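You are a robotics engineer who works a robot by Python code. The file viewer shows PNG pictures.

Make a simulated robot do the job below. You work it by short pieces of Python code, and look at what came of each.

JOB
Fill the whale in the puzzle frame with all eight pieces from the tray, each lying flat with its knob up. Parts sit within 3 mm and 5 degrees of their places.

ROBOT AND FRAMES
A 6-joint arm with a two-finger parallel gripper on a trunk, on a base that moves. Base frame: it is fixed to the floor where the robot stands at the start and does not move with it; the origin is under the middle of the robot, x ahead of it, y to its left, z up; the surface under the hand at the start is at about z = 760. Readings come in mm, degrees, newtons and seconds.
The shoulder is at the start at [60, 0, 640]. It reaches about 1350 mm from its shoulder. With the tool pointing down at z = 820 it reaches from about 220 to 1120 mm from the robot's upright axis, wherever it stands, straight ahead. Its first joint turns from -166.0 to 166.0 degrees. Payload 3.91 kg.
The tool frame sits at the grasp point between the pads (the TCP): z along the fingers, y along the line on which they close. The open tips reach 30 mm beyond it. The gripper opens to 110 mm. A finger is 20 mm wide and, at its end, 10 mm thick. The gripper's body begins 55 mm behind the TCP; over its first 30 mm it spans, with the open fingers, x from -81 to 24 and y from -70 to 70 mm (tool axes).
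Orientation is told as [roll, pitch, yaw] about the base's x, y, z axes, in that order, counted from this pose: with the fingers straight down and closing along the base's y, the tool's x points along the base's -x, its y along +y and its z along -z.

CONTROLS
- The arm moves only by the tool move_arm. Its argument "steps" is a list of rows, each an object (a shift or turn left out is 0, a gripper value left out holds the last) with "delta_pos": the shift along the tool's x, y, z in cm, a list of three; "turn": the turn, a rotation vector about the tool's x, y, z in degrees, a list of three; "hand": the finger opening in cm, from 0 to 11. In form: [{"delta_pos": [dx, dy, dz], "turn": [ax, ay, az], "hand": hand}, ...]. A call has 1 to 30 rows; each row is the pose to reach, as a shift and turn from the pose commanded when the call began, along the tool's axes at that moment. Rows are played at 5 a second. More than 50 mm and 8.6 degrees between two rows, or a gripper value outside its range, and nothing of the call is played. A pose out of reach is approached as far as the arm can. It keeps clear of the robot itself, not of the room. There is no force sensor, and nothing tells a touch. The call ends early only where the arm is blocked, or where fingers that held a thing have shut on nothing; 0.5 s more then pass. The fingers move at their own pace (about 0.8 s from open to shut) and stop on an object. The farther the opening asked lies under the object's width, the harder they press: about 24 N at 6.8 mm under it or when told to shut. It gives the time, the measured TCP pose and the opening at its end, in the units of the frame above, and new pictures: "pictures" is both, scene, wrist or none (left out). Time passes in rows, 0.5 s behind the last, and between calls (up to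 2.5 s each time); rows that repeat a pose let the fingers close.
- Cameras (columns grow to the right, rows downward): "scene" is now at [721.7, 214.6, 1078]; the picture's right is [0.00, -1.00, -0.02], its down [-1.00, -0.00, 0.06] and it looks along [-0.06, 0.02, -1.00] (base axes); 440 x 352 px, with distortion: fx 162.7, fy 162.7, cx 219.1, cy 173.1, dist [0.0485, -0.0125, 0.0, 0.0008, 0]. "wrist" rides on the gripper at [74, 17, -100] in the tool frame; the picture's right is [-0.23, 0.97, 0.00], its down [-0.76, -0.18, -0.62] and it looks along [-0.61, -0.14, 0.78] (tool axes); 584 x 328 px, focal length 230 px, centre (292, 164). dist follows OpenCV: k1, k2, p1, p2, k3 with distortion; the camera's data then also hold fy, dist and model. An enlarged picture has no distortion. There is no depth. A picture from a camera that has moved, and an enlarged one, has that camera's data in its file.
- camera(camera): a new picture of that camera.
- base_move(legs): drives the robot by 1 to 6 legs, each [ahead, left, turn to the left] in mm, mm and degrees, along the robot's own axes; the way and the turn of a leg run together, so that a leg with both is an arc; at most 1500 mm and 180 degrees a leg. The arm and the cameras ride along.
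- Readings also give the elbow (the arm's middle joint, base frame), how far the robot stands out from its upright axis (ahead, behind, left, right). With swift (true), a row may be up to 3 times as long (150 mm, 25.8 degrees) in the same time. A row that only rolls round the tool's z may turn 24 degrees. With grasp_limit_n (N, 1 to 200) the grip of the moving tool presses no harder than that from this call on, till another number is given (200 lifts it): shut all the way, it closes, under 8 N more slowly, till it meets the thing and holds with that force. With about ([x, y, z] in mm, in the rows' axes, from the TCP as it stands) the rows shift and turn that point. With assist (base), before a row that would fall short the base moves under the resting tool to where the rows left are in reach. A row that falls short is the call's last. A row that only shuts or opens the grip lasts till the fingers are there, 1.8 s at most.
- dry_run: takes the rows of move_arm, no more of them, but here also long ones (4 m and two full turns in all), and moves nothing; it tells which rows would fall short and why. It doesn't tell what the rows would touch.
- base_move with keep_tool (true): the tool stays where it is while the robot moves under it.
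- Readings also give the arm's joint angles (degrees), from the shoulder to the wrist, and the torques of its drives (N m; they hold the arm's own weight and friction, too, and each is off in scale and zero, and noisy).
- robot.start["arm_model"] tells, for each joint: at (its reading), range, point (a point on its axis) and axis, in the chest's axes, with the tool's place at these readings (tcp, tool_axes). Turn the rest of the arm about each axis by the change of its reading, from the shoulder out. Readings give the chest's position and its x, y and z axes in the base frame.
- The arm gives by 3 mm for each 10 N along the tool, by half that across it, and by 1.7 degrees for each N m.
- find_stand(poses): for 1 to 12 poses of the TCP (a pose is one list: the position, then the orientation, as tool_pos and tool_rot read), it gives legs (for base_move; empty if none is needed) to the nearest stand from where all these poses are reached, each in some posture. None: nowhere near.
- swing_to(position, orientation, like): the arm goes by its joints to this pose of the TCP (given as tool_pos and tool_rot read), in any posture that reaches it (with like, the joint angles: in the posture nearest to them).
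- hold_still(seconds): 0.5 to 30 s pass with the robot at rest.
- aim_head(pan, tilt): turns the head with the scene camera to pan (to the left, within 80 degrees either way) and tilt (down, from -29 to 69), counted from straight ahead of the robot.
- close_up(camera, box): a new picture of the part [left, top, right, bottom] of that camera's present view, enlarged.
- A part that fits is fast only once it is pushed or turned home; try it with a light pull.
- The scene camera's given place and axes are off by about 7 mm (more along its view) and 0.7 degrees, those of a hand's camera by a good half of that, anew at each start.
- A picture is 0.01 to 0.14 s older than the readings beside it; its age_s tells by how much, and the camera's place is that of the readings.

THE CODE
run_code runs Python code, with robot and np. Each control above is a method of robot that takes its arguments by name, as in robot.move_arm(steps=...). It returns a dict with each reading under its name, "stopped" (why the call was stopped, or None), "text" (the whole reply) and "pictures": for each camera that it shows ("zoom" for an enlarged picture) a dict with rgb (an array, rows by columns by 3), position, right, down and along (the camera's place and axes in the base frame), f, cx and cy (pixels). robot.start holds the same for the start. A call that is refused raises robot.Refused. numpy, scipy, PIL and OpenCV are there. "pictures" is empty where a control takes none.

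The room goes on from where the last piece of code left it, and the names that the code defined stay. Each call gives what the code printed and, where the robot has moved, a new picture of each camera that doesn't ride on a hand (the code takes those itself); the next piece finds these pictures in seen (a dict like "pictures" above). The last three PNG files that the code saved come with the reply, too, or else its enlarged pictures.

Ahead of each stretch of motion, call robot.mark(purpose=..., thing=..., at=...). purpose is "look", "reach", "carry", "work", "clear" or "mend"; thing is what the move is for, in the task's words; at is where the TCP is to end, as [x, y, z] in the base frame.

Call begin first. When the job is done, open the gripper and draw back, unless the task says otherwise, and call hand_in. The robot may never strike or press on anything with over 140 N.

Request:
begin()

```text
The code runs in /workdir/runs/start0.
time: 0.0
tool_pos: [618.2, 212.1, 1047.8]
tool_rot: [0.1, 0.0, 0.0]
grip_width: 110.3
joint angles: [-20.9, -0.2, 0.0, 92.7, 0.0, 87.4, 20.9]
joint torques: [-0.6, -31.39, 0.34, -18.58, -0.63, 0.11, 0.27]
elbow: [103.4, 17.6, 1233.8]
robot x, y, heading: [0.1, -1.0, -0.0]
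stands out: [741.0, 305.0, 305.0, 305.0]
chest position: [62.2, 0.8, 638.9]
chest axes: [[1.0, 0.0, -0.0029], [0.0, 1.0, -0.0007], [0.0029, 0.0007, 1.0]]
head pan, tilt: [1.3, 3.3]
at 0 s; pictures: scene
```

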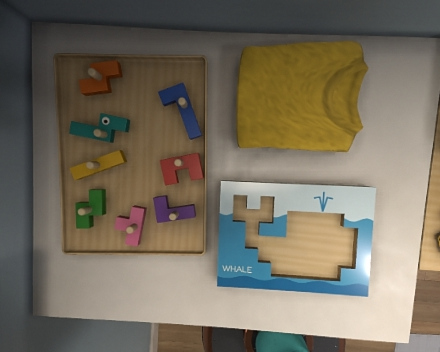

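```python
import pprint
s=robot.start
for k,v in s.items():
    if k!='pictures': print(k, v)
for k,p in s['pictures'].items():
    print(k,{a:b for a,b in p.items() if a!='rgb'})
from PIL import Image
r=robot.camera(camera='wrist')
print(r['text'])
p=r['pictures']['wrist']; print({a:b for a,b in p.items() if a!='rgb'})
Image.fromarray(p['rgb']).save('w.png')
r=robot.close_up(camera='scene',box=[45,40,215,265])
p=r['pictures']['zoom']; print({a:b for a,b in p.items() if a!='rgb'},p['rgb'].shape); zt=p
Image.fromarray(p['rgb']).save('zt.png')
r=robot.close_up(camera='scene',box=[210,170,385,305])
p=r['pictures']['zoom']; print({a:b for a,b in p.items() if a!='rgb'},p['rgb'].shape); zf=p
Image.fromarray(p['rgb']).save('zf.png')
```

```text
stopped None
text time: 0.0
tool_pos: [618.2, 212.1, 1047.8]
tool_rot: [0.1, 0.0, 0.0]
grip_width: 110.3
joint angles: [-20.9, -0.2, 0.0, 92.7, 0.0, 87.4, 20.9]
joint torques: [-0.6, -31.39, 0.34, -18.58, -0.63, 0.11, 0.27]
elbow: [103.4, 17.6, 1233.8]
robot x, y, heading: [0.1, -1.0, -0.0]
stands out: [741.0, 305.0, 305.0, 305.0]
chest position: [62.2, 0.8, 638.9]
chest axes: [[1.0, 0.0, -0.0029], [0.0, 1.0, -0.0007], [0.0029, 0.0007, 1.0]]
head pan, tilt: [1.3, 3.3]
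time 0.0
tool_pos [618.2, 212.1, 1047.8]
tool_rot [0.1, 0.0, 0.0]
grip_width 110.3
joint angles [-20.9, -0.2, 0.0, 92.7, 0.0, 87.4, 20.9]
joint torques [-0.6, -31.39, 0.34, -18.58, -0.63, 0.11, 0.27]
elbow [103.4, 17.6, 1233.8]
robot x, y, heading [0.1, -1.0, -0.0]
stands out [741.0, 305.0, 305.0, 305.0]
chest position [62.2, 0.8, 638.9]
chest axes [[1.0, 0.0, -0.0029], [0.0, 1.0, -0.0007], [0.0029, 0.0007, 1.0]]
head pan, tilt [1.3, 3.3]
arm_model {'at': [-20.91, -0.18, 0.0, 92.71, -0.04, 87.37, 20.9], 'range': [[-164.0, 164.0], [-84.0, 118.0], [0.0, 0.0], [2.0, 147.0], [-164.0, 164.0], [-115.0, 115.0], [-172.0, 172.0]], 'point': [[-1.4, -0.4, -149.3], [-1.8, -0.5, 0.7], [-2.9, -0.8, 178.5], [37.9, 14.9, 593.8], [203.1, 78.0, 632.8], [550.4, 210.7, 617.4], [550.7, 210.7, 547.4]], 'axis': [[0.0029, 0.0007, -1.0], [-0.3569, 0.9342, -0.0003], [0.0, 0.0, 0.0], [-0.3569, 0.9342, -0.0003], [0.9334, 0.3565, -0.0412], [-0.3569, 0.9341, -0.0011], [0.0048, 0.0007, -1.0]], 'slides': [False, False, False, False, False, False, False], 'tcp': [551.4, 210.8, 412.4], 'tool_axes': [[-1.0, -0.0001, -0.0048], [-0.0001, 1.0, 0.0007], [0.0048, 0.0007, -1.0]]}
scene {'position': array([ 721.7,  214.6, 1078. ]), 'right': array([ 1.000e-04, -9.998e-01, -2.120e-02]), 'down': array([-0.9983, -0.0014,  0.0588]), 'along': array([-0.0588,  0.0212, -0.998 ]), 'f': 162.7, 'cx': 219.1, 'cy': 173.1, 'fy': 162.7, 'dist': array([ 0.0485, -0.0125,  0.    ,  0.0008,  0.    ]), 'model': 'radial', 'age_s': 0.04}
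wrist {'position': array([ 543.7,  227.6, 1145.7]), 'right': array([ 0.2262,  0.9741, -0.0012]), 'down': array([ 0.7626, -0.1762,  0.6225]), 'along': array([ 0.6061, -0.1417, -0.7826]), 'f': 230.4, 'cx': 292.0, 'cy': 164.0, 'age_s': 0.03}
taken
{'position': array([ 543.7,  227.6, 1145.7]), 'right': array([ 0.2262,  0.9741, -0.0012]), 'down': array([ 0.7626, -0.1762,  0.6225]), 'along': array([ 0.6061, -0.1417, -0.7826]), 'f': 230.4, 'cx': 292.0, 'cy': 164.0, 'age_s': 0.03}
{'position': array([ 721.7,  214.6, 1078. ]), 'right': array([ 1.000e-04, -9.998e-01, -2.120e-02]), 'down': array([-0.9983, -0.0014,  0.0588]), 'along': array([-0.0588,  0.0212, -0.998 ]), 'f': 258.9, 'cx': 347.0, 'cy': 206.3, 'age_s': 0.04} (351, 440, 3)
{'position': array([ 721.7,  214.6, 1078. ]), 'right': array([ 1.000e-04, -9.998e-01, -2.120e-02]), 'down': array([-0.9983, -0.0014,  0.0588]), 'along': array([-0.0588,  0.0212, -0.998 ]), 'f': 423.5, 'cx': 23.6, 'cy': 11.9, 'age_s': 0.04} (351, 440, 3)
at 0 s; pictures: w.png, zt.png, zf.png
```

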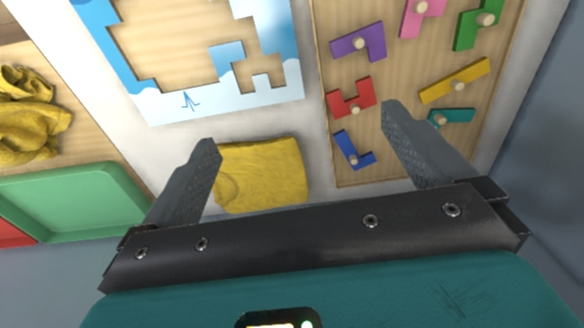

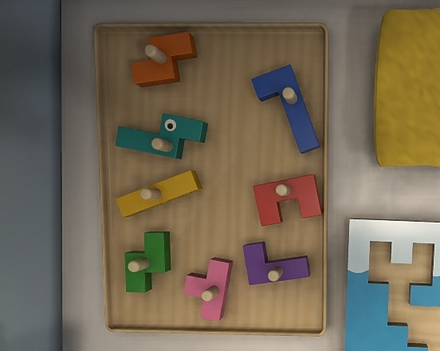

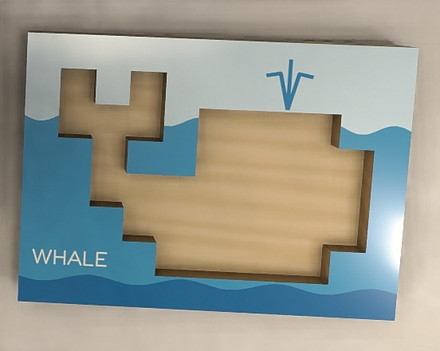

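```python
import cv2, pickle
def proj(p,P):
    P=np.atleast_2d(np.asarray(P,float))-p['position']
    x=P@p['right'];y=P@p['down'];z=P@p['along']
    u=x/z;v=y/z
    if p.get('dist') is not None:
        k1,k2,p1,p2,k3=p['dist'];r2=u*u+v*v;g=1+k1*r2+k2*r2*r2+k3*r2**3
        u,v=u*g+2*p1*u*v+p2*(r2+2*u*u), v*g+p1*(r2+2*v*v)+2*p2*u*v
    return np.stack([p['cx']+p['f']*u,p['cy']+p.get('fy',p['f'])*v],-1)
def ray(p,uv):
    uv=np.atleast_2d(np.asarray(uv,float))
    d=((uv[:,0]-p['cx'])/p['f'])[:,None]*p['right']+((uv[:,1]-p['cy'])/p['f'])[:,None]*p['down']+p['along']
    return d
def unproj(p,uv,z):
    d=ray(p,uv); t=(z-p['position'][2])/d[:,2]
    return p['position']+d*t[:,None]
def zoom(cam,box):
    return robot.close_up(camera=cam,box=[int(b) for b in box])['pictures']['zoom']
def mosaic(cam,box,tw=73,th=58,F=None,ov=0.8):
    l,t,r,b=box
    nx=max(1,int(np.ceil((r-l-tw)/(tw*ov)))+1); ny=max(1,int(np.ceil((b-t-th)/(th*ov)))+1)
    tiles=[]
    for y in np.linspace(t,b-th,ny):
        for x in np.linspace(l,r-tw,nx):
            tiles.append(zoom(cam,[round(x),round(y),round(x)+tw,round(y)+th]))
    if F is None: F=np.median([q['f'] for q in tiles])
    u0=min(-q['cx']/q['f'] for q in tiles);u1=max((q['rgb'].shape[1]-q['cx'])/q['f'] for q in tiles)
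    v0=min(-q['cy']/q['f'] for q in tiles);v1=max((q['rgb'].shape[0]-q['cy'])/q['f'] for q in tiles)
    W=int((u1-u0)*F);H=int((v1-v0)*F);cx=-u0*F;cy=-v0*F
    acc=np.zeros((H,W,3),np.float32);wt=np.zeros((H,W),np.float32)
    for q in tiles:
        s=F/q['f'];M=np.array([[s,0,cx-s*q['cx']],[0,s,cy-s*q['cy']]])
        h,w=q['rgb'].shape[:2]
        yy,xx=np.mgrid[:h,:w]; m=np.clip(np.minimum(np.minimum(xx,w-1-xx),np.minimum(yy,h-1-yy))-1,0,30).astype(np.float32)
        mm=cv2.warpAffine(m,M,(W,H))
        acc+=cv2.warpAffine(q['rgb'].astype(np.float32),M,(W,H),flags=cv2.INTER_CUBIC)*mm[...,None];wt+=mm
    out={k:tiles[0][k] for k in ['position','right','down','along']}
    out.update(f=F,cx=cx,cy=cy,rgb=np.clip(acc/np.maximum(wt,1e-3)[...,None],0,255).astype(np.uint8),tiles=tiles)
    return out
def save(a,n): Image.fromarray(a).save(n)
MT=mosaic('scene',[48,45,215,262]); MF=mosaic('scene',[210,172,385,304])
for M in (MT,MF): print(M['f'],M['cx'],M['cy'],M['rgb'].shape,len(M['tiles']))
save(MT['rgb'],'MT.png');save(MF['rgb'],'MF.png')
```

```text
996.0 1019.9652555910543 768.9874711837225 (1307, 995, 3) 15
997.3 55.624283834396195 6.864702905152344 (794, 1043, 3) 9
at 0 s; pictures: MT.png, MF.png
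```

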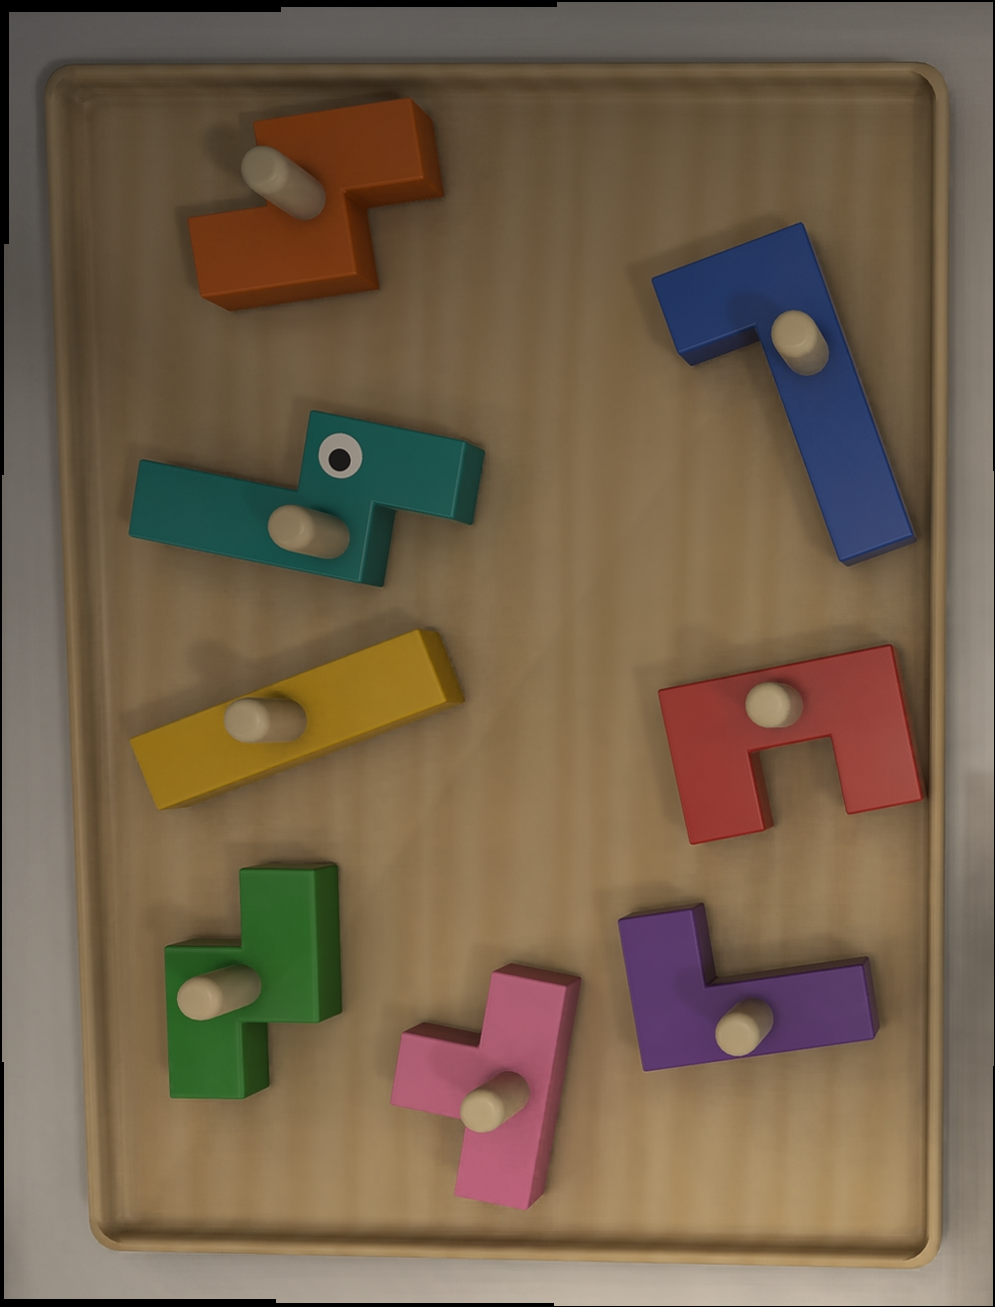

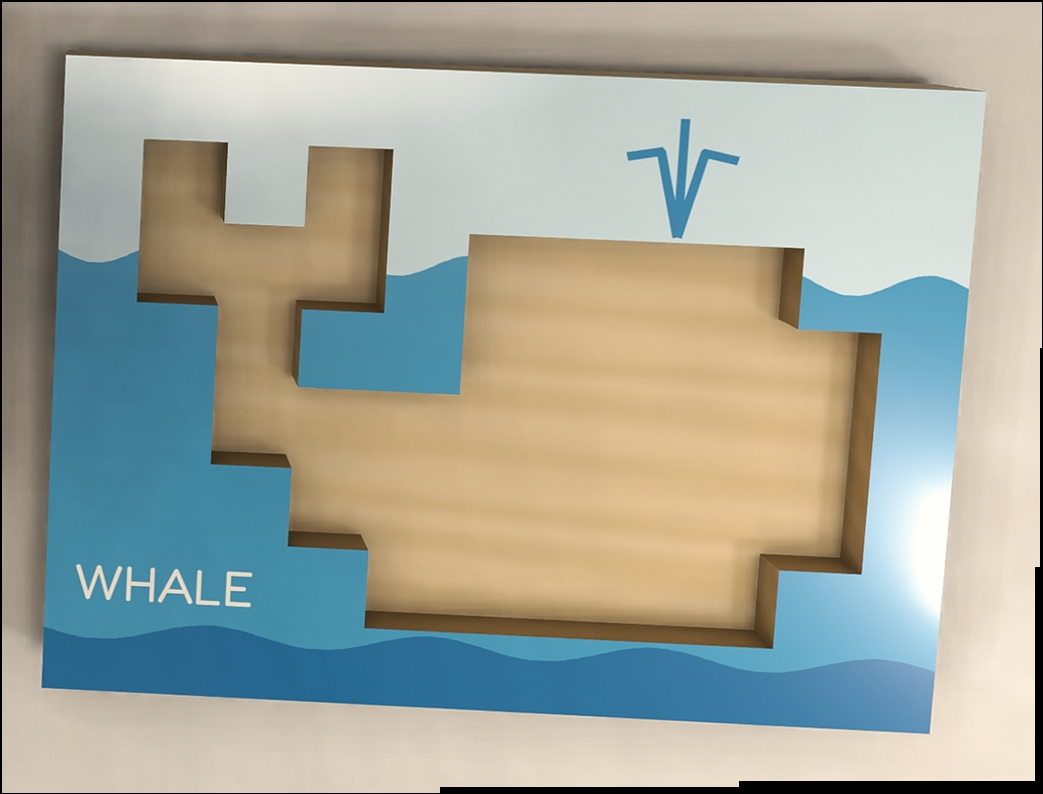

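```python
board={(0,0),(2,0)}|{(c,1) for c in (0,1,2,4,5,6,7)}|{(c,2) for c in (1,4,5,6,7,8)}|{(c,3) for c in range(1,9)}|{(c,4) for c in range(2,9)}|{(c,5) for c in range(3,8)}
PC={'orange':[(1,0),(2,0),(0,1),(1,1)],'teal':[(2,0),(3,0),(0,1),(1,1),(2,1)],'yellow':[(0,0),(1,0),(2,0),(3,0)],'green':[(1,0),(0,1),(1,1),(0,2)],
'pink':[(1,0),(0,1),(1,1),(1,2)],'purple':[(0,0),(0,1),(1,1),(2,1)],'red':[(0,0),(1,0),(2,0),(0,1),(2,1)],'blue':[(0,0),(1,0),(1,1),(1,2),(1,3)]}
def rotc(c,k):
    x,y=c
    for _ in range(k): x,y=y,-x   # ccw as seen in picture
    return (x,y)
sols=[]
def solve(free,left,cur):
    if not free: sols.append(dict(cur));return
    t=min(free)
    for n in left:
        seen_=set()
        for k in range(4):
            cs=[rotc(c,k) for c in PC[n]];m=min(cs)
            pl=[(c[0]-m[0]+t[0],c[1]-m[1]+t[1]) for c in cs]
            if frozenset(pl) in seen_: continue
            seen_.add(frozenset(pl))
            if set(pl)<=free: solve(free-set(pl),[a for a in left if a!=n],cur+[(n,(k,pl))])
solve(board,list(PC),[])
for s_ in sols:
    g=[['..']*9 for _ in range(6)]
    for n,(k,pl) in s_.items():
        for c in pl:g[c[1]][c[0]]=n[:2]
    e=s_['teal'][1][0];g[e[1]][e[0]]='EY'
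    print({n:k for n,(k,pl) in s_.items()});print('\n'.join(' '.join(r) for r in g));print()
q=zoom('wrist',[100,0,197,55]);print(q['rgb'].shape,q['f'],q['cx'],q['cy'])
WF0=mosaic('wrist',[60,0,320,135],97,55); WT0=mosaic('wrist',[300,0,540,200],97,55)
save(WF0['rgb'],'WF0.png');save(WT0['rgb'],'WT0.png')
```

```text
{'red': 2, 'orange': 1, 'green': 0, 'pink': 3, 'blue': 0, 'yellow': 1, 'purple': 1, 'teal': 1}
re .. re .. .. .. .. .. ..
re re re .. bl bl ye te ..
.. or .. .. gr bl ye EY te
.. or or gr gr bl ye pu te
.. .. or gr pi bl ye pu te
.. .. .. pi pi pi pu pu ..

(328, 584, 3) 1374.2 1147.8 978.0
at 0 s; pictures: WF0.png, WT0.png
```

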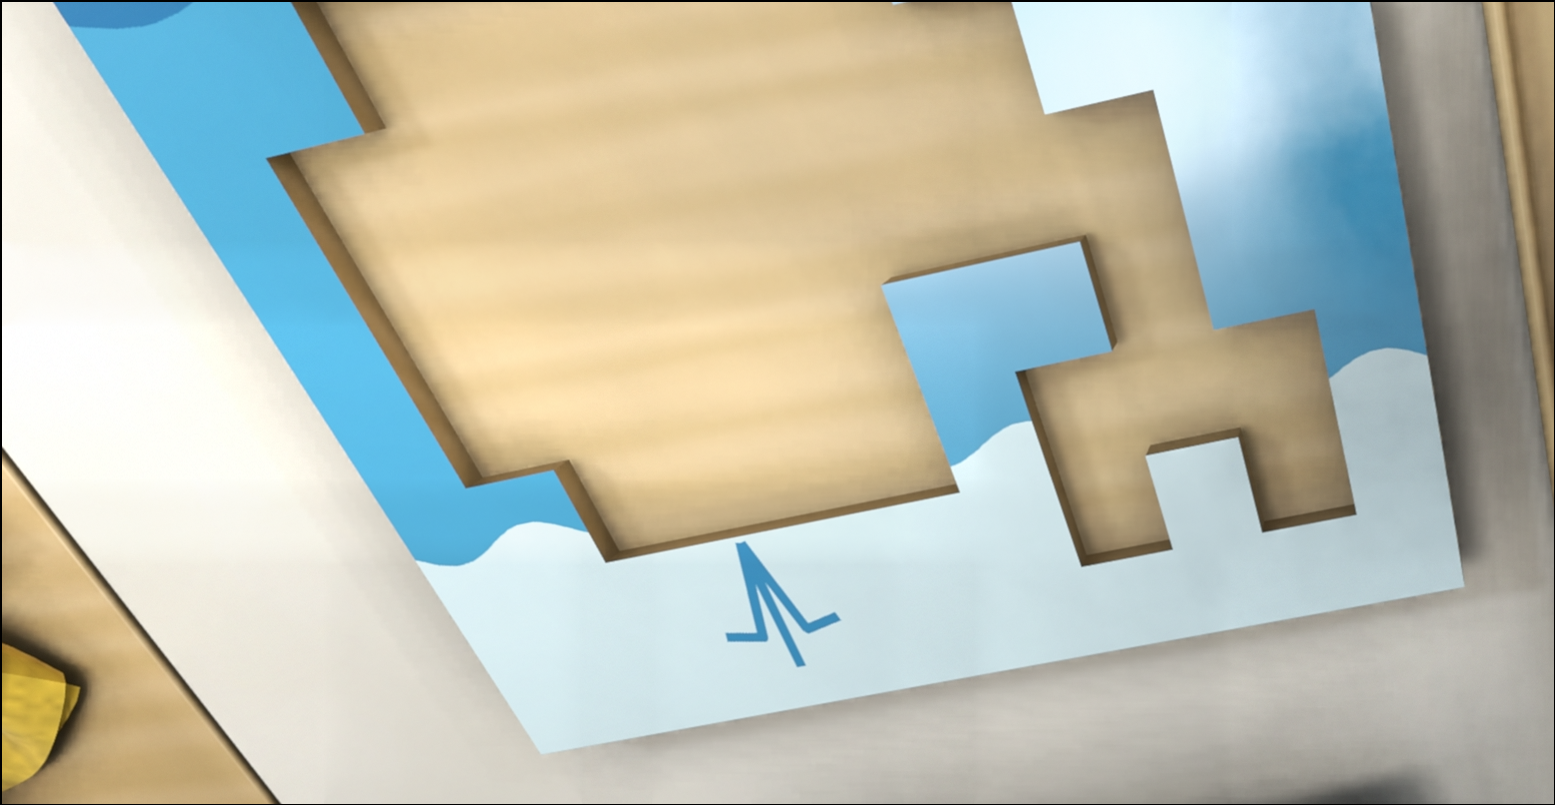

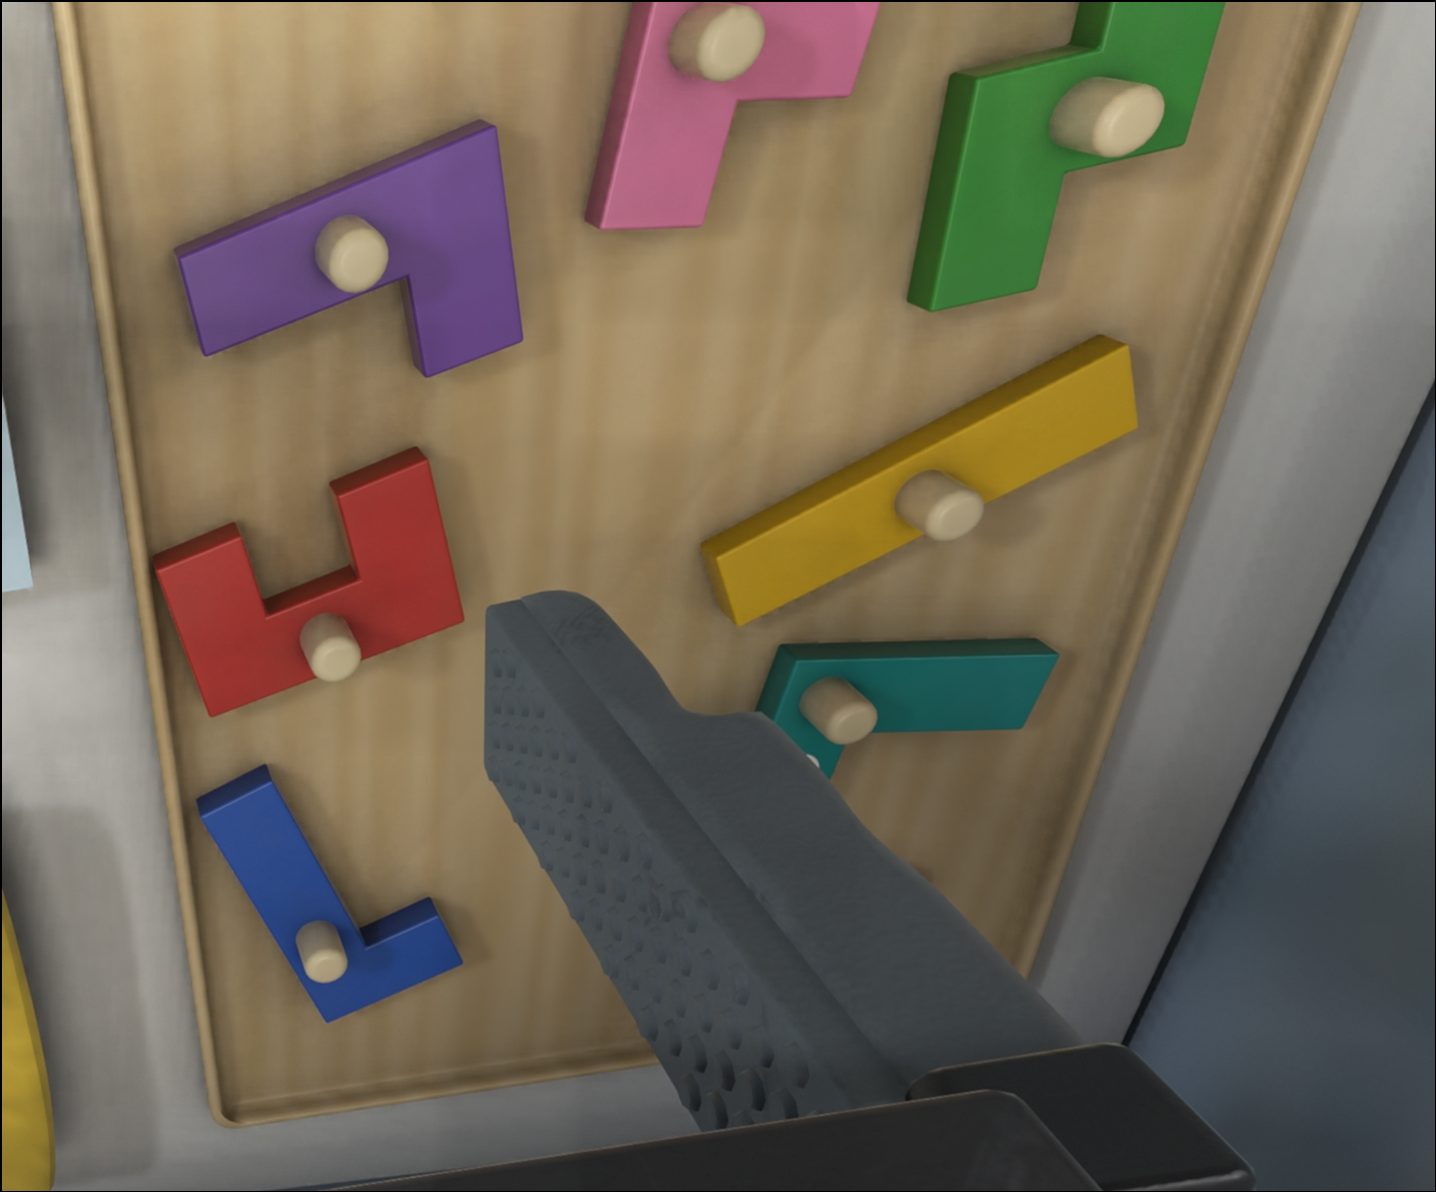

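```python
SOL=sols[0]
FV=[(0,0),(1,0),(1,1),(2,1),(2,0),(3,0),(3,2),(2,2),(2,3),(4,3),(4,1),(8,1),(8,2),(9,2),(9,5),(8,5),(8,6),(3,6),(3,5),(2,5),(2,4),(1,4),(1,2),(0,2)]
Fs=dict(zip(FV,[(144,139),(228,142),(225,223),(305,226),(309,146),(393,149),(384,312),(302,309),(298,387),(460,394),(470,234),(804,248),(799,329),(882,333),(862,574),(779,571),(773,648),(365,628),(368,550),(288,546),(291,467),(211,464),(218,305),(137,302)]))
Fw={(0,0):(1357,514),(1,0):(1262,532),(1,1):(1239,437),(2,1):(1146,455),(2,0):(1173,549),(3,0):(1081,566),(3,2):(1015,372),(2,2):(1112,349),(2,3):(1080,241),(4,3):(882,285),(4,1):(960,492),(8,1):(606,562),(8,2):(553,470),(9,2):(466,488),(9,5):(266,158),(8,5):(366,133),(2,4):(1045,114),(1,4):(1154,90),(1,2):(1213,329),(0,2):(1315,309)}
def tri(obs):
    A=np.zeros((3,3));b=np.zeros(3);L=[]
    for p,uv in obs:
        d=ray(p,uv)[0];d/=np.linalg.norm(d);N=np.eye(3)-np.outer(d,d);A+=N;b+=N@p['position'];L.append((N,p['position']))
    X=np.linalg.solve(A,b);return X,max(np.linalg.norm(N@(X-o)) for N,o in L)
np.set_printoptions(precision=2,suppress=True,linewidth=160)
for k in Fw: print(k,*tri([(MF,Fs[k]),(WF0,Fw[k])]))
for n,a,b in [('pu',(619,919),(523,340)),('pu',(644,1070),(496,127)),('pu',(874,1038),(181,257)),('re',(659,690),(463,620)),('re',(891,645),(211,716)),('bl',(652,279),(462,963)),('bl',(801,223),(328,1022)),('ye',(131,741),(1138,427)),('ye',(418,630),(738,626)),('gr',(240,869),(1036,289)),
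 ('k pu',(737,1033),(356,261)),('k re',(768,705),(335,657)),('k bl',(794,332),(324,963)),('k ye',(246,720),(952,513)),('k gr',(199,998),(1124,122)),('k pi',(482,1110),(728,44)),('k te',(290,527),(850,720))]:
    print(n,*tri([(MT,a),(WT0,b)]))
```

```text
(0, 0) [666.38 192.99 791.65] 2.1055560942662126
(1, 0) [665.47 168.1  791.05] 2.641378689508661
(1, 1) [641.27 168.77 789.65] 2.382828992560859
(2, 1) [640.29 144.79 788.91] 2.85885971564769
(2, 0) [664.4  144.32 791.03] 3.0117347076079235
(3, 0) [663.42 119.25 790.03] 3.5341991842759244
(3, 2) [614.19 120.3  787.63] 3.4013887123732656
(2, 2) [614.8  144.81 787.17] 2.950631895267439
(2, 3) [590.85 145.57 786.65] 2.9141998931883117
(4, 3) [588.88  96.76 786.23] 3.4856030465747936
(4, 1) [638.07  95.67 788.64] 3.729432058195243
(8, 1) [633.86  -4.05 786.52] 4.8581667401869915
(8, 2) [609.23  -3.97 785.9 ] 4.749284899871032
(9, 2) [608.13 -28.63 785.7 ] 4.904319756472596
(9, 5) [532.8  -27.4  783.86] 4.632792049095652
(8, 5) [533.79  -1.98 784.31] 4.40203372202613
(2, 4) [565.37 146.85 785.04] 3.0121317756497374
(1, 4) [566.58 171.6  785.86] 2.441856695937257
(1, 2) [616.04 170.   787.7 ] 2.6735248430816894
(0, 2) [617.17 194.64 788.66] 2.051468804123918
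pu [659.45 341.75 785.72] 0.8735771503160974
pu [612.61 335.71 783.73] 0.5524825625904998
pu [623.05 264.29 784.08] 0.5489872791189654
re [727.71 326.03 790.96] 0.7194423132531363
re [740.18 256.79 793.67] 0.5808803969088997
bl [839.16 321.79 802.27] 1.2729802099890344
bl [851.27 279.16 806.28] 0.4962505519472484
ye [713.38 489.63 787.51] 3.3596426976031086
ye [745.53 397.75 791.08] 2.127468816761278
gr [674.43 458.77 785.74] 2.6246829815844017
k pu [629.45 301.18 799.6 ] 0.338621066252153
k re [723.14 289.38 806.11] 0.0474565490393412
k bl [819.56 278.69 814.92] 0.10593903202049422
k ye [719.51 441.07 802.02] 2.1705103349169503
k gr [638.62 461.09 798.89] 2.0308025996917305
k pi [605.48 378.37 797.57] 0.939194816313922
k te [772.82 423.77 805.34] 2.3465451963125177
at 0 s; pictures: none, as the robot has not moved
```

```python
from scipy.spatial.transform import Rotation as Ro
from scipy.optimize import least_squares
from scipy import ndimage as ndi
R0=np.diag([-1.,1,-1])
def Rtool(rpy): return Ro.from_euler('xyz',rpy,degrees=True).as_matrix()@R0
def Rz(a): return Ro.from_euler('z',a,degrees=True).as_matrix()
def rv(v): return Ro.from_rotvec(np.radians(v)).as_matrix()
def outline(cells):
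    E={}
    S=set(cells)
    for (c,r) in S:
        if (c,r-1) not in S:E[(c,r)]=(c+1,r)
        if (c+1,r) not in S:E[(c+1,r)]=(c+1,r+1)
        if (c,r+1) not in S:E[(c+1,r+1)]=(c,r+1)
        if (c-1,r) not in S:E[(c,r+1)]=(c,r)
    v=[min(E)]
    while E[v[-1]]!=v[0]:v.append(E[v[-1]])
    v=np.array(v,float);a=v-np.roll(v,1,0);b=np.roll(v,-1,0)-v
    k=np.abs(a-b).sum(1)>0
    off=np.stack([a[:,1]+b[:,1],-a[:,0]-b[:,0]],1)
    return v[k],off[k]
OUT={n:outline(c) for n,c in PC.items()};OUT['frame']=outline(board)
ORG={'orange':(1.5,1),'green':(1,1.5),'yellow':(2,.5),'pink':(1.5,1.5),'purple':(1.5,1.5),'red':(1.5,.5),'blue':(1.5,1.5),'teal':(2,1.5),'frame':(4.5,3)}
def g2l(g): g=np.atleast_2d(g);return np.stack([-g[:,1],-g[:,0],0*g[:,0]],1)
def poly(n,P,m):
    v,o=OUT[n];return g2l((v-ORG[n])*P+o*m)
for n in PC: print(n,OUT[n][0].astype(int).tolist())
Cs={'orange':{(1,0):(254,122),(3,0):(411,98),(3,1):(423,177),(2,1):(344,192),(2,2):(356,273),(0,2):(202,296),(0,1):(188,219)},
'teal':{(2,0):(311,410),(4,0):(465,441),(4,1):(453,518),(3,1):(373,502),(3,2):(360,581),(0,2):(129,535),(0,1):(140,460),(2,1):(298,490)},
'yellow':{(0,0):(131,741),(4,0):(418,630),(4,1):(447,701),(0,1):(158,810)},
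'green':{(1,0):(240,869),(2,0):(316,869),(2,2):(320,1021),(1,2):(240,1022),(1,3):(244,1098),(0,3):(170,1097),(0,1):(164,947),(1,1):(242,947)},
'pink':{(1,0):(494,971),(2,0):(567,985),(2,3):(528,1209),(1,3):(455,1195),(0,2):(391,1104),(0,1):(403,1033),(1,1):(480,1047)},
'purple':{(0,0):(619,919),(1,0):(695,910),(1,1):(706,987),(3,1):(864,965),(3,2):(874,1038),(0,2):(644,1070)},
'red':{(0,0):(659,690),(3,0):(891,645),(3,2):(921,799),(2,2):(847,814),(2,1):(832,735),(1,1):(748,752),(1,2):(764,829),(0,2):(691,844)},
'blue':{(0,0):(652,279),(2,0):(801,223),(2,4):(913,534),(1,4):(839,560),(1,1):(756,325),(0,1):(679,353)},'frame':Fs}
Cw={'purple':{(0,0):(523,340),(1,0):(427,377),(1,1):(409,275),(3,1):(205,356),(3,2):(181,257),(0,2):(496,127)},
'red':{(0,0):(463,620),(3,0):(211,716),(3,2):(157,570),(2,2):(239,539),(2,1):(267,615),(1,1):(361,579),(1,2):(338,495),(0,2):(429,460)},
'blue':{(0,0):(462,963),(2,0):(328,1022),(2,4):(201,817),(1,4):(272,783),(1,1):(365,947),(0,1):(437,915)},
'yellow':{(0,0):(1138,427),(4,0):(738,626),(4,1):(716,560),(0,1):(1129,346)},
'green':{(1,0):(1036,289),(2,0):(932,311),(2,2):(974,79),(1,2):(1103,49),(0,1):(1185,144),(1,1):(1064,173)},
'pink':{(1,0):(703,226),(2,0):(601,229),(0,1):(851,96),(1,1):(738,101)},
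'teal':{(0,2):(1059,654),(0,1):(1022,728),(3,2):(795,660)},'frame':Fw}
def tag(v,cam,r):
    v['cam']=cam;v['tp']=np.array(r['tool_pos'],float);v['tr']=np.array(r['tool_rot'],float);v['TR']=Rtool(v['tr']);v['gw']=r['grip_width'];return v
for v,c in((MT,'scene'),(MF,'scene'),(WT0,'wrist'),(WF0,'wrist')):tag(v,c,robot.start)
def corr(v,X):
    c=X[v['cam']]
    Rm=np.stack([v['right'],v['down'],v['along']],1)
    U,_,Vt=np.linalg.svd(Rm);Rm=U@Vt
    Rn=Rm@rv(c[3:6])
    return dict(position=v['position']+Rm@c[:3],right=Rn[:,0],down=Rn[:,1],along=Rn[:,2],f=v['f'],cx=v['cx']-.5,cy=v['cy']-.5)
def world(n,X):
    x,y,a=X[n]
    if n=='frame': return poly(n,X['P'][0],X['m'][0])@Rz(a).T+[x,y,X['zf'][0]]
    return poly(n,X['P'][0],-X['g'][0])@Rz(a).T+[x,y,X['zp'][0]]
def fit(X,keys,fun,**kw):
    sz=[len(X[k]) for k in keys];ix=np.cumsum([0]+sz)
    def un(x):
        Y=dict(X)
        for i,k in enumerate(keys):Y[k]=x[ix[i]:ix[i+1]].copy()
        return Y
    x0=np.concatenate([X[k] for k in keys]).astype(float)
    r=least_squares(lambda d:fun(un(x0+d)),0*x0,**kw)
    sd=np.sqrt(np.diag(np.linalg.pinv(r.jac.T@r.jac)))
    return un(x0+r.x),{k:sd[ix[i]:ix[i+1]] for i,k in enumerate(keys)},r
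A=lambda *a:np.array(a,float)
X={'scene':np.zeros(6),'wrist':np.zeros(6),'P':A(24),'m':A(.5),'g':A(.5),'zf':A(780),'zp':A(780)}
for n in Cs:
    W=unproj(MF if n=='frame' else MT,list(Cs[n].values()),780);X[n]=A(*W.mean(0)[:2],0)
def idx(n,ks): L=[tuple(a) for a in OUT[n][0].astype(int).tolist()];return [L.index(k) for k in ks]
def f0(X):
    o=[X['scene']/A(5,5,8,.7,.7,.7),X['wrist']/A(3,3,4,.4,.4,.4)]
    for C,vf,vt in((Cs,MF,MT),(Cw,WF0,WT0)):
        for n in C:
            o.append((proj(corr(vf if n=='frame' else vt,X),world(n,X)[idx(n,C[n])])-list(C[n].values())).ravel())
    return np.concatenate(o)
X,SD,r=fit(X,list(X),f0)
for k in X:print(k,X[k],SD[k])
print(np.std(r.fun),np.abs(r.fun).max())
```

```text
orange [[0, 1], [1, 1], [1, 0], [3, 0], [3, 1], [2, 1], [2, 2], [0, 2]]
teal [[0, 1], [2, 1], [2, 0], [4, 0], [4, 1], [3, 1], [3, 2], [0, 2]]
yellow [[0, 0], [4, 0], [4, 1], [0, 1]]
green [[0, 1], [1, 1], [1, 0], [2, 0], [2, 2], [1, 2], [1, 3], [0, 3]]
pink [[0, 1], [1, 1], [1, 0], [2, 0], [2, 3], [1, 3], [1, 2], [0, 2]]
purple [[0, 0], [1, 0], [1, 1], [3, 1], [3, 2], [0, 2]]
red [[0, 0], [3, 0], [3, 2], [2, 2], [2, 1], [1, 1], [1, 2], [0, 2]]
blue [[0, 0], [2, 0], [2, 4], [1, 4], [1, 1], [0, 1]]
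scene [  2.19  -0.83 -11.05   0.39   0.06   0.05] [2.73 4.94 3.33 0.07 0.05 0.34]
wrist [ 0.71 -1.38  1.49 -0.17  0.01 -0.07] [2.6  2.87 3.85 0.08 0.22 0.27]
P [24.75] [0.82]
m [0.29] [0.03]
g [0.73] [0.04]
zf [790.03] [11.39]
zp [785.59] [11.54]
orange [878.86 432.68   7.59] [9.68 7.68 0.39]
teal [780.72 441.25 -11.35] [6.68 7.83 0.36]
yellow [722.21 444.36  20.28] [5.04 7.89 0.36]
green [639.44 462.13  -0.33] [3.38 8.41 0.37]
pink [606.1  378.09 -11.11] [2.97 5.82 0.38]
purple [629.66 301.24   8.29] [2.99 3.72 0.36]
red [726.72 290.78  10.92] [5.   3.57 0.36]
blue [832.11 281.91  19.46] [8.13 3.59 0.36]
frame [588.82  82.66  -2.21] [2.98 5.28 0.34]
0.7535683583385674 3.861260262748715
at 0 s; pictures: none, as the robot has not moved
```

```python
NAMES=list(PC)
X.update(th=A(10.6),rr=A(.6),kr=A(6.5),kh=A(17),kf=A(2.),dep=A(8.6),fo=A(1,1,1,1)*24.75)
for n in NAMES: X['k_'+n]=A(0,0)
Kt={'purple':(737,1033),'red':(768,705),'blue':(794,332),'yellow':(246,720),'green':(199,998),'pink':(482,1110),'teal':(290,527),'orange':(264,167)}
for n in NAMES:
    W=unproj(corr(MT,X),Kt[n],X['zp'][0]+16.5)[0];X['k_'+n]=(Rz(-X[n][2])@(W-[X[n][0],X[n][1],0]))[:2];print(n,X['k_'+n])
def pose(n,key,X):
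    p=X[key]
    if len(p)==3: return Rz(p[2]),A(p[0],p[1],X['zf'][0] if n=='frame' else (X['zp'][0] if key==n else X['zf'][0]+X['up'][0]))
    return rv([p[4],p[5],0])@Rz(p[2]),A(p[0],p[1],p[3])
def cam(v,X):
    c=corr(v,X)
    if v.get('id') in X:
        d=X[v['id']];Rm=rv(d[3:]);c['position']=v['tp']+Rm@(c['position']-v['tp'])+d[:3]
        for k in('right','down','along'):c[k]=Rm@c[k]
    return c
def edges(n,key,X):
    # rows: start,end,outward normal,round radius,kind
    Rm,t=pose(n,key,X);P=X['P'][0]
    if n=='frame':
        fo=X['fo'];o=g2l(A([-4.5*P-fo[0],-3*P-fo[1]],[4.5*P+fo[2],-3*P-fo[1]],[4.5*P+fo[2],3*P+fo[3]],[-4.5*P-fo[0],3*P+fo[3]]))
        pk=poly(n,P,X['m'][0])[::-1]
        L=[(pk,0,0),(o,0,3),(pk-[0,0,X['dep'][0]],0,1)]
    else:
        r=X['rr'][0];g=X['g'][0];p=poly(n,P,-g-r)
        L=[(p-[0,0,r],r,0),(p-[0,0,X['th'][0]-r],r,1),(poly(n,P,-g-.3*r)-[0,0,.3*r],0,2)]
    a=np.concatenate([l[0] for l in L]);b=np.concatenate([np.roll(l[0],-1,0) for l in L])
    d=b-a;d/=np.linalg.norm(d,axis=1)[:,None];nr=np.stack([-d[:,1],d[:,0],0*d[:,0]],1)
    return a@Rm.T+t,b@Rm.T+t,nr@Rm.T,np.concatenate([[l[1]]*len(l[0]) for l in L]),np.concatenate([[l[2]]*len(l[0]) for l in L])
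def elines(c,E):
    a,b,nr,r,kind=E
    N=np.cross(a-c['position'],b-c['position']);N/=np.linalg.norm(N,axis=1)[:,None]
    N*=np.sign((N*nr).sum(1))[:,None]
    return a+N*r[:,None],b+N*r[:,None],N
def inside(n,key,X,Q,mg=0.,kmg=1.2):
    Rm,t=pose(n,key,X);L=(Q-t)@Rm;P=X['P'][0]
    G=np.zeros((20,20),bool)
    for (c,r) in (board if n=='frame' else PC[n]):G[c+5,r+5]=True
    e=(X['g'][0]-mg) if n!='frame' else X['m'][0]+.05
    T=[G[np.clip(np.floor((-L[...,1]+sx*e)/P+ORG[n][0]).astype(int)+5,0,19),np.clip(np.floor((-L[...,0]+sy*e)/P+ORG[n][1]).astype(int)+5,0,19)] for sx in(-1,1) for sy in(-1,1)]
    if n=='frame': return ~np.any(T,0)&(L[...,2]<0)&(np.abs(L[...,0])<4*P)&(np.abs(L[...,1])<5.5*P)
    m=(np.all(T,0) if e>0 else np.any(T,0))&(L[...,2]<0)&(L[...,2]>-X['th'][0])
    return m|((np.linalg.norm(L[...,:2]-X['k_'+n],axis=-1)<X['kr'][0]+kmg)&(L[...,2]>=0)&(L[...,2]<X['kh'][0]+.5))
def in_grip(v,Q):
    L=(Q-v['tp'])@v['TR'];x,y,z=L[...,0],np.abs(L[...,1]),L[...,2];h=v['gw']/2
    return ((np.abs(x)<13)&(y>h-2)&(y<h+14+np.clip(25-z,0,60)*.25)&(z<33))|((z<-50)&(x>-85)&(x<28)&(y<80))
def measure(v,n,key,X,scene,rad=1.2,step=1.5,kinds=(0,1,2,3)):
    c=cam(v,X);E=edges(n,key,X);a,b,N=elines(c,E);kind=E[4]
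    if 'lab' not in v: v['lab']=cv2.GaussianBlur(v['rgb'].astype(np.float32),(0,0),1.0)
    I=v['lab'];H,W=I.shape[:2];ei=[];Q=[]
    for i in range(len(a)):
        w=c['position']-a[i];s=(w@E[2][i])/w[2]
        if kind[i] not in kinds: continue
        if n!='frame' and ((kind[i]==0 and s>0) or (kind[i]==1 and s<=0) or (kind[i]==2 and s<.25)):continue
        if n=='frame' and ((kind[i]==1 and s<.25) or (kind[i] in(0,3) and 0<s<.08)):continue
        l=np.linalg.norm(b[i]-a[i])
        for t in np.arange(2.5,l-2.4,step*(2 if kind[i]==3 else 1)):ei.append(i);Q.append(a[i]+(b[i]-a[i])*t/l)
    ei=np.array(ei);Q=np.array(Q)
    uv=proj(c,Q);ok=((Q-c['position'])@c['along']>20)&(uv[:,0]>20)&(uv[:,0]<W-20)&(uv[:,1]>20)&(uv[:,1]<H-20)
    ei,Q=ei[ok],Q[ok]
    if len(ei)==0:return None
    Q2=Q+N[ei]*.35;d=c['position']-Q2;d/=d[:,2:3]
    S=Q2[:,None]+d[:,None]*np.r_[np.arange(.3,14,.5),np.arange(14,100,1.5)][None,:,None]
    occ=in_grip(v,S).any(1)
    for m,k in scene.items():
        if np.linalg.norm(X[k][:2]-X[key][:2])<220: occ|=inside(m,k,X,S,0 if (m==n or len(X[k])==3) else 1.).any(1)
    ei,Q=ei[~occ],Q[~occ]
    if len(ei)==0:return None
    uv=proj(c,Q);dd=(b-a)[ei];dd/=np.linalg.norm(dd,axis=1)[:,None]
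    tg=proj(c,Q+dd)-uv;tg/=np.linalg.norm(tg,axis=1)[:,None];nn=np.stack([-tg[:,1],tg[:,0]],1)
    sc=((proj(c,Q+N[ei])-uv)*nn).sum(1);nn*=np.sign(sc)[:,None];sc=np.abs(sc)
    o=[]
    for j in range(len(ei)):
        R_=int(rad*sc[j])+3;s=np.arange(-R_,R_+.1,.5)
        pts=uv[j]+s[:,None,None]*nn[j]+np.arange(-3,4)[None,:,None]*tg[j]
        pr=cv2.remap(I,pts[...,0].astype(np.float32),pts[...,1].astype(np.float32),cv2.INTER_LINEAR).mean(1)
        if pr.max(1).min()<8:continue
        k=kind[ei[j]];gr=np.gradient(pr,axis=0)*2;mag=np.linalg.norm(gr,axis=1)
        ch=pr/(pr.sum(1)[:,None]+10)
        if n!='frame' and k<2:
            q=np.gradient(np.linalg.norm(ch-COL[n],axis=1))*2;thr=.006
        elif n=='frame' and k in(0,3):
            q=np.gradient(ch[:,0]-ch[:,2])*2;thr=.006
        elif n=='frame': q=gr.sum(1);thr=5
        else: q=-gr.sum(1);thr=3
        i=np.argmax(q[1:-1])+1
        if q[i]<thr:continue
        if thr<1:
            lo=max(1,i-3);i=lo+np.argmax(mag[lo:min(len(s)-1,i+4)]);q=mag
        den=q[i-1]-2*q[i]+q[i+1]
        if den>=0 or q[i]<max(q[i-1],q[i+1]):continue
        ss=s[i]+.25*(q[i-1]-q[i+1])/den
        o.append((ei[j],*(uv[j]+ss*nn[j]),(.4 if thr>1 else 1.),sc[j]))
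    if not o:return None
    o=np.array(o);return dict(v=v,n=n,key=key,e=o[:,0].astype(int),uv=o[:,1:3],w=o[:,3],sc=o[:,4])
def eres(o,X,c=None):
    c=c or cam(o['v'],X);a,b,N=elines(c,edges(o['n'],o['key'],X))
    M=np.cross(a-c['position'],b-c['position']);M*=np.sign((M*N).sum(1))[:,None];M/=np.hypot(M@c['right'],M@c['down'])[:,None]
    return (ray(c,o['uv'])*M[o['e']]).sum(1)*c['f']
COL={}
for n,p in {'orange':(380,140),'teal':(200,510),'yellow':(380,680),'green':(280,910),'pink':(530,1020),'purple':(660,980),'red':(700,740),'blue':(700,300)}.items():
    q=MT['rgb'][p[1]-5:p[1]+5,p[0]-5:p[0]+5].reshape(-1,3).mean(0);COL[n]=q/(q.sum()+10)
def kpts(n,key,X):
    Rm,t=pose(n,key,X);a=np.linspace(0,2*np.pi,72,endpoint=False);r,h,f=X['kr'][0],X['kh'][0],X['kf'][0]
    L=[(r,0)]+[(r-f+f*np.cos(b),h-f+f*np.sin(b)) for b in np.linspace(0,np.pi/2,6)]
    return np.concatenate([np.stack([X['k_'+n][0]+q*np.cos(a),X['k_'+n][1]+q*np.sin(a),0*a+z],1) for q,z in L])@Rm.T+t
def kmeasure(v,n,key,X,R_=7):
    c=cam(v,X);U=proj(c,kpts(n,key,X));I=v['lab'];H,W=I.shape[:2]
    if U.min()<10 or U[:,0].max()>W-10 or U[:,1].max()>H-10:return None
    h=cv2.convexHull(U.astype(np.float32))[:,0].astype(float);h=np.r_[h,h[:1]];l=np.r_[0,np.cumsum(np.linalg.norm(np.diff(h,axis=0),axis=1))];o=[]
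    for t in np.linspace(0,l[-1],40,endpoint=False):
        i=np.searchsorted(l,t,'right')-1;tg=(h[i+1]-h[i])/(l[i+1]-l[i]);p=h[i]+tg*(t-l[i]);nn=A(-tg[1],tg[0]);nn*=np.sign(nn@(p-U.mean(0)))
        s=np.arange(-R_,R_+.1,.5);pts=p+s[:,None,None]*nn+np.arange(-1,2)[None,:,None]*tg
        pr=cv2.remap(I,pts[...,0].astype(np.float32),pts[...,1].astype(np.float32),cv2.INTER_LINEAR).mean(1)
        q=np.linalg.norm(np.gradient(pr,axis=0)*2,axis=1);i=np.argmax(q[1:-1])+1;den=q[i-1]-2*q[i]+q[i+1]
        if den<0 and q[i]>3 and q[i]>=max(q[i-1],q[i+1]):o.append((*(p+nn*(s[i]+.25*(q[i-1]-q[i+1])/den)),*nn))
    o=np.array(o);return dict(v=v,n=n,key=key,uv=o[:,:2],nn=o[:,2:],w=.7,knob=True)
def kres(o,X,c=None):
    U=proj(c or cam(o['v'],X),kpts(o['n'],o['key'],X));return (o['uv']*o['nn']).sum(1)-(o['nn']@U.T).max(1)
def rob(r,s=1.): return np.sign(r)*s*np.sqrt(np.log1p((r/s)**2))
def allres(OB,X,s=1.):
    C={};out=[]
    for o in OB:
        k=id(o['v'])
        if k not in C:C[k]=cam(o['v'],X)
        out.append(rob((kres if o.get('knob') else eres)(o,X,C[k]),s)*o['w']*.5)
    return np.concatenate(out)
def draw(v,X,scene,OB,name,crop=None,scale=1):
    I=v['rgb'].copy();c=cam(v,X)
    for n,k in scene.items():
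        E=edges(n,k,X)
        for i in np.where(E[4]==(0 if n=='frame' else 2))[0]:
            if min((E[0][i]-c['position'])@c['along'],(E[1][i]-c['position'])@c['along'])<20:continue
            p=(proj(c,[E[0][i],E[1][i]])*16).round().astype(int);cv2.line(I,tuple(p[0].tolist()),tuple(p[1].tolist()),(255,255,255) if n!='frame' else (255,0,255),1,cv2.LINE_AA,4)
    for o in OB:
        if o['v'] is v:
            for p,e in zip(o['uv'],(kres if o.get('knob') else eres)(o,X)):cv2.circle(I,tuple((p*16).round().astype(int).tolist()),24,(0,255,0) if abs(e)<1.2 else (255,0,0),-1,cv2.LINE_AA,4)
    if crop:I=I[crop[1]:crop[3],crop[0]:crop[2]]
    if scale!=1:I=cv2.resize(I,None,fx=scale,fy=scale,interpolation=cv2.INTER_AREA)
    save(I,name)
SC={n:n for n in NAMES+['frame']}
import time;t0=time.time()
def prior(X): return np.concatenate([X['scene']/A(5,5,8,.7,.7,.7),X['wrist']/A(3,3,4,.4,.4,.4)]+[X[k]/A(.3,.3,.3,.08,.08,.08) for k in X if k.startswith('view')])
for it in range(2):
    OB=[measure(v,n,n,X,SC) for v in(MT,WT0) for n in NAMES]+[measure(v,'frame','frame',X,SC,rad=2 if it==0 else 1) for v in(MF,WF0)]
    OB+=[kmeasure(v,n,n,X) for v in(MT,WT0) for n in NAMES if not(v is WT0 and n=='orange')]
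    OB=[o for o in OB if o]
    X,SD,r=fit(X,list(X),lambda X:np.r_[prior(X),(X['zp']-X['th']-764)/6,allres(OB,X)],max_nfev=12,x_scale='jac')
    print(time.time()-t0,np.std(r.fun))
for k in X:print(k,X[k],SD[k])
draw(MT,X,SC,OB,'a.png');draw(MF,X,SC,OB,'b.png')
```

```text
orange [ 0.21 -0.4 ]
teal [ -0.16 -12.72]
yellow [ 0.02 -0.33]
green [ 0.47 -0.43]
pink [ 0.58 -0.3 ]
purple [ 0.59 -0.19]
red [-0.18 -0.12]
blue [-0.15 -0.12]
3.9509010314941406 0.15732832410099362
7.2586634159088135 0.14741848779957334
scene [ 2.71 -3.41 -9.43  0.32 -0.01  0.04] [2.71 3.33 3.   0.04 0.03 0.34]
wrist [ 0.68 -2.24  0.74 -0.01  0.04 -0.05] [2.59 2.58 3.75 0.04 0.21 0.27]
P [25.35] [0.42]
m [0.27] [0.02]
g [0.49] [0.04]
zf [781.26] [5.15]
zp [777.08] [5.2]
orange [884.59 437.95   7.56] [5.44 4.81 0.38]
teal [784.09 446.76 -11.39] [4.18 4.75 0.36]
yellow [724.28 450.1   20.2 ] [3.59 4.72 0.35]
green [639.5  468.35  -0.51] [3.17 4.92 0.37]
pink [605.27 382.17 -11.26] [2.95 3.77 0.37]
purple [629.54 303.55   8.47] [2.84 2.96 0.36]
red [728.97 292.78  10.99] [3.39 2.99 0.36]
blue [836.61 283.68  19.41] [4.64 3.17 0.36]
frame [587.81  79.69  -2.2 ] [2.96 3.47 0.34]
th [11.11] [0.28]
rr [0.37] [0.21]
kr [6.81] [0.13]
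kh [17.96] [1.21]
kf [3.62] [1.68]
dep [8.68] [0.2]
fo [25.32 25.38 25.34 25.34] [0.43 0.43 0.43 0.43]
k_orange [0.22 0.23] [0.24 0.26]
k_teal [ -0.   -12.47] [0.15 0.29]
k_yellow [0.15 0.15] [0.18 0.17]
k_green [0.07 0.21] [0.13 0.17]
k_pink [-0.11  0.21] [0.26 0.24]
k_purple [0.07 0.02] [0.14 0.14]
k_red [-0.07  0.04] [0.18 0.15]
k_blue [ 0.11 -0.06] [0.21 0.14]
at 0 s; pictures: a.png, b.png
```

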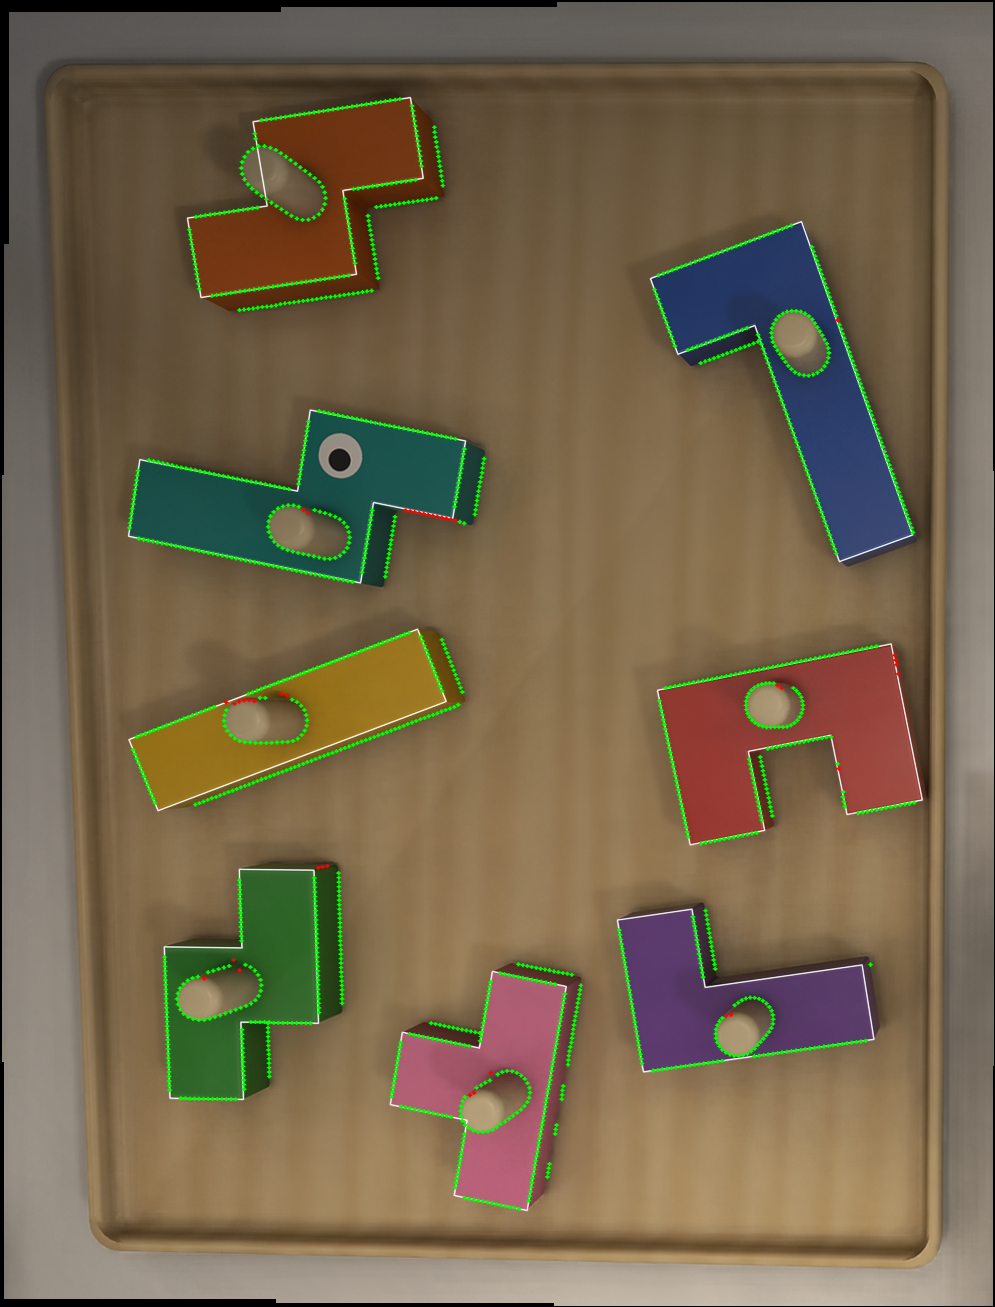

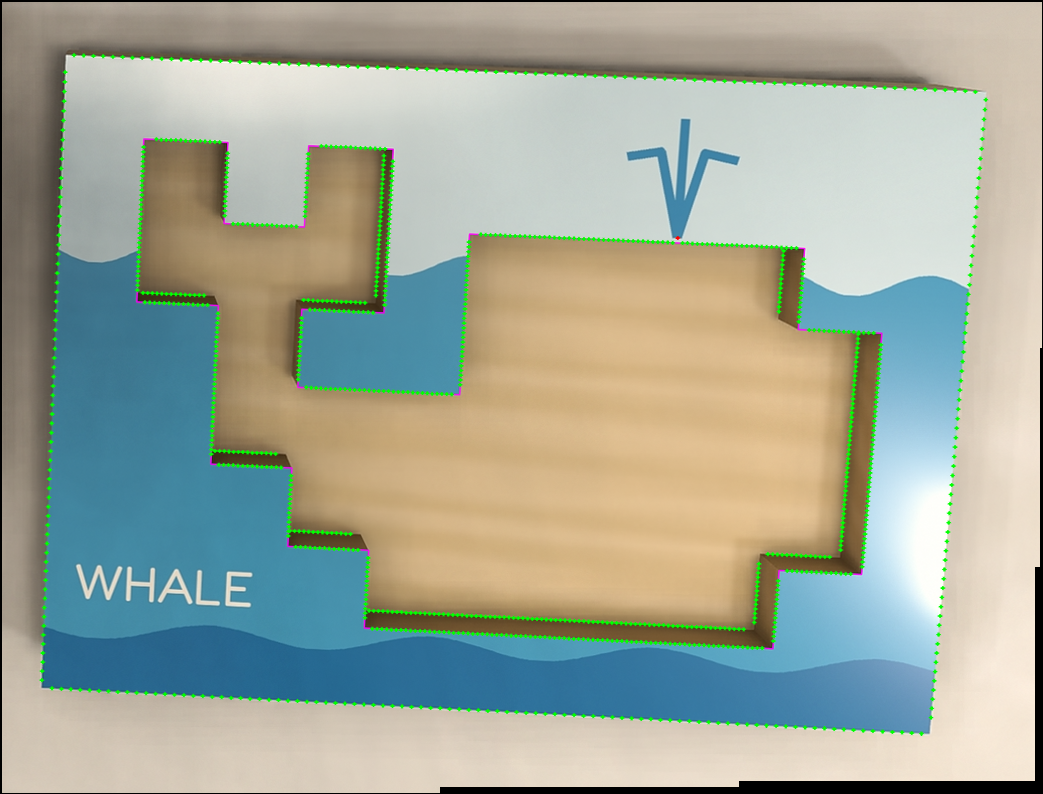

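```python
X['teal'][:2]+=(Rz(X['teal'][2])@A(0,-X['P'][0]/2,0))[:2];ORG['teal']=(2.5,1.5)
for n in NAMES:X['k_'+n]=A(0,0)
OB0=OB
G1=tag(zoom('wrist',[155,128,252,183]),'wrist',robot.start);G2=tag(zoom('wrist',[350,90,447,145]),'wrist',robot.start)
save(np.hstack([G1['rgb'],G2['rgb']]),'a.png')
for G,s in((G1,-1),(G2,1)):
    print(proj(cam(G,X),A([10,s*55.15,30],[-10,s*55.15,30],[0,s*55.15,30])@G['TR'].T+G['tp']))
```

```text
[[312.06  67.2 ]
 [388.87 208.79]
 [351.98 140.77]]
[[201.38  77.48]
 [198.44 252.52]
 [199.85 168.82]]
at 0 s; pictures: a.png
```

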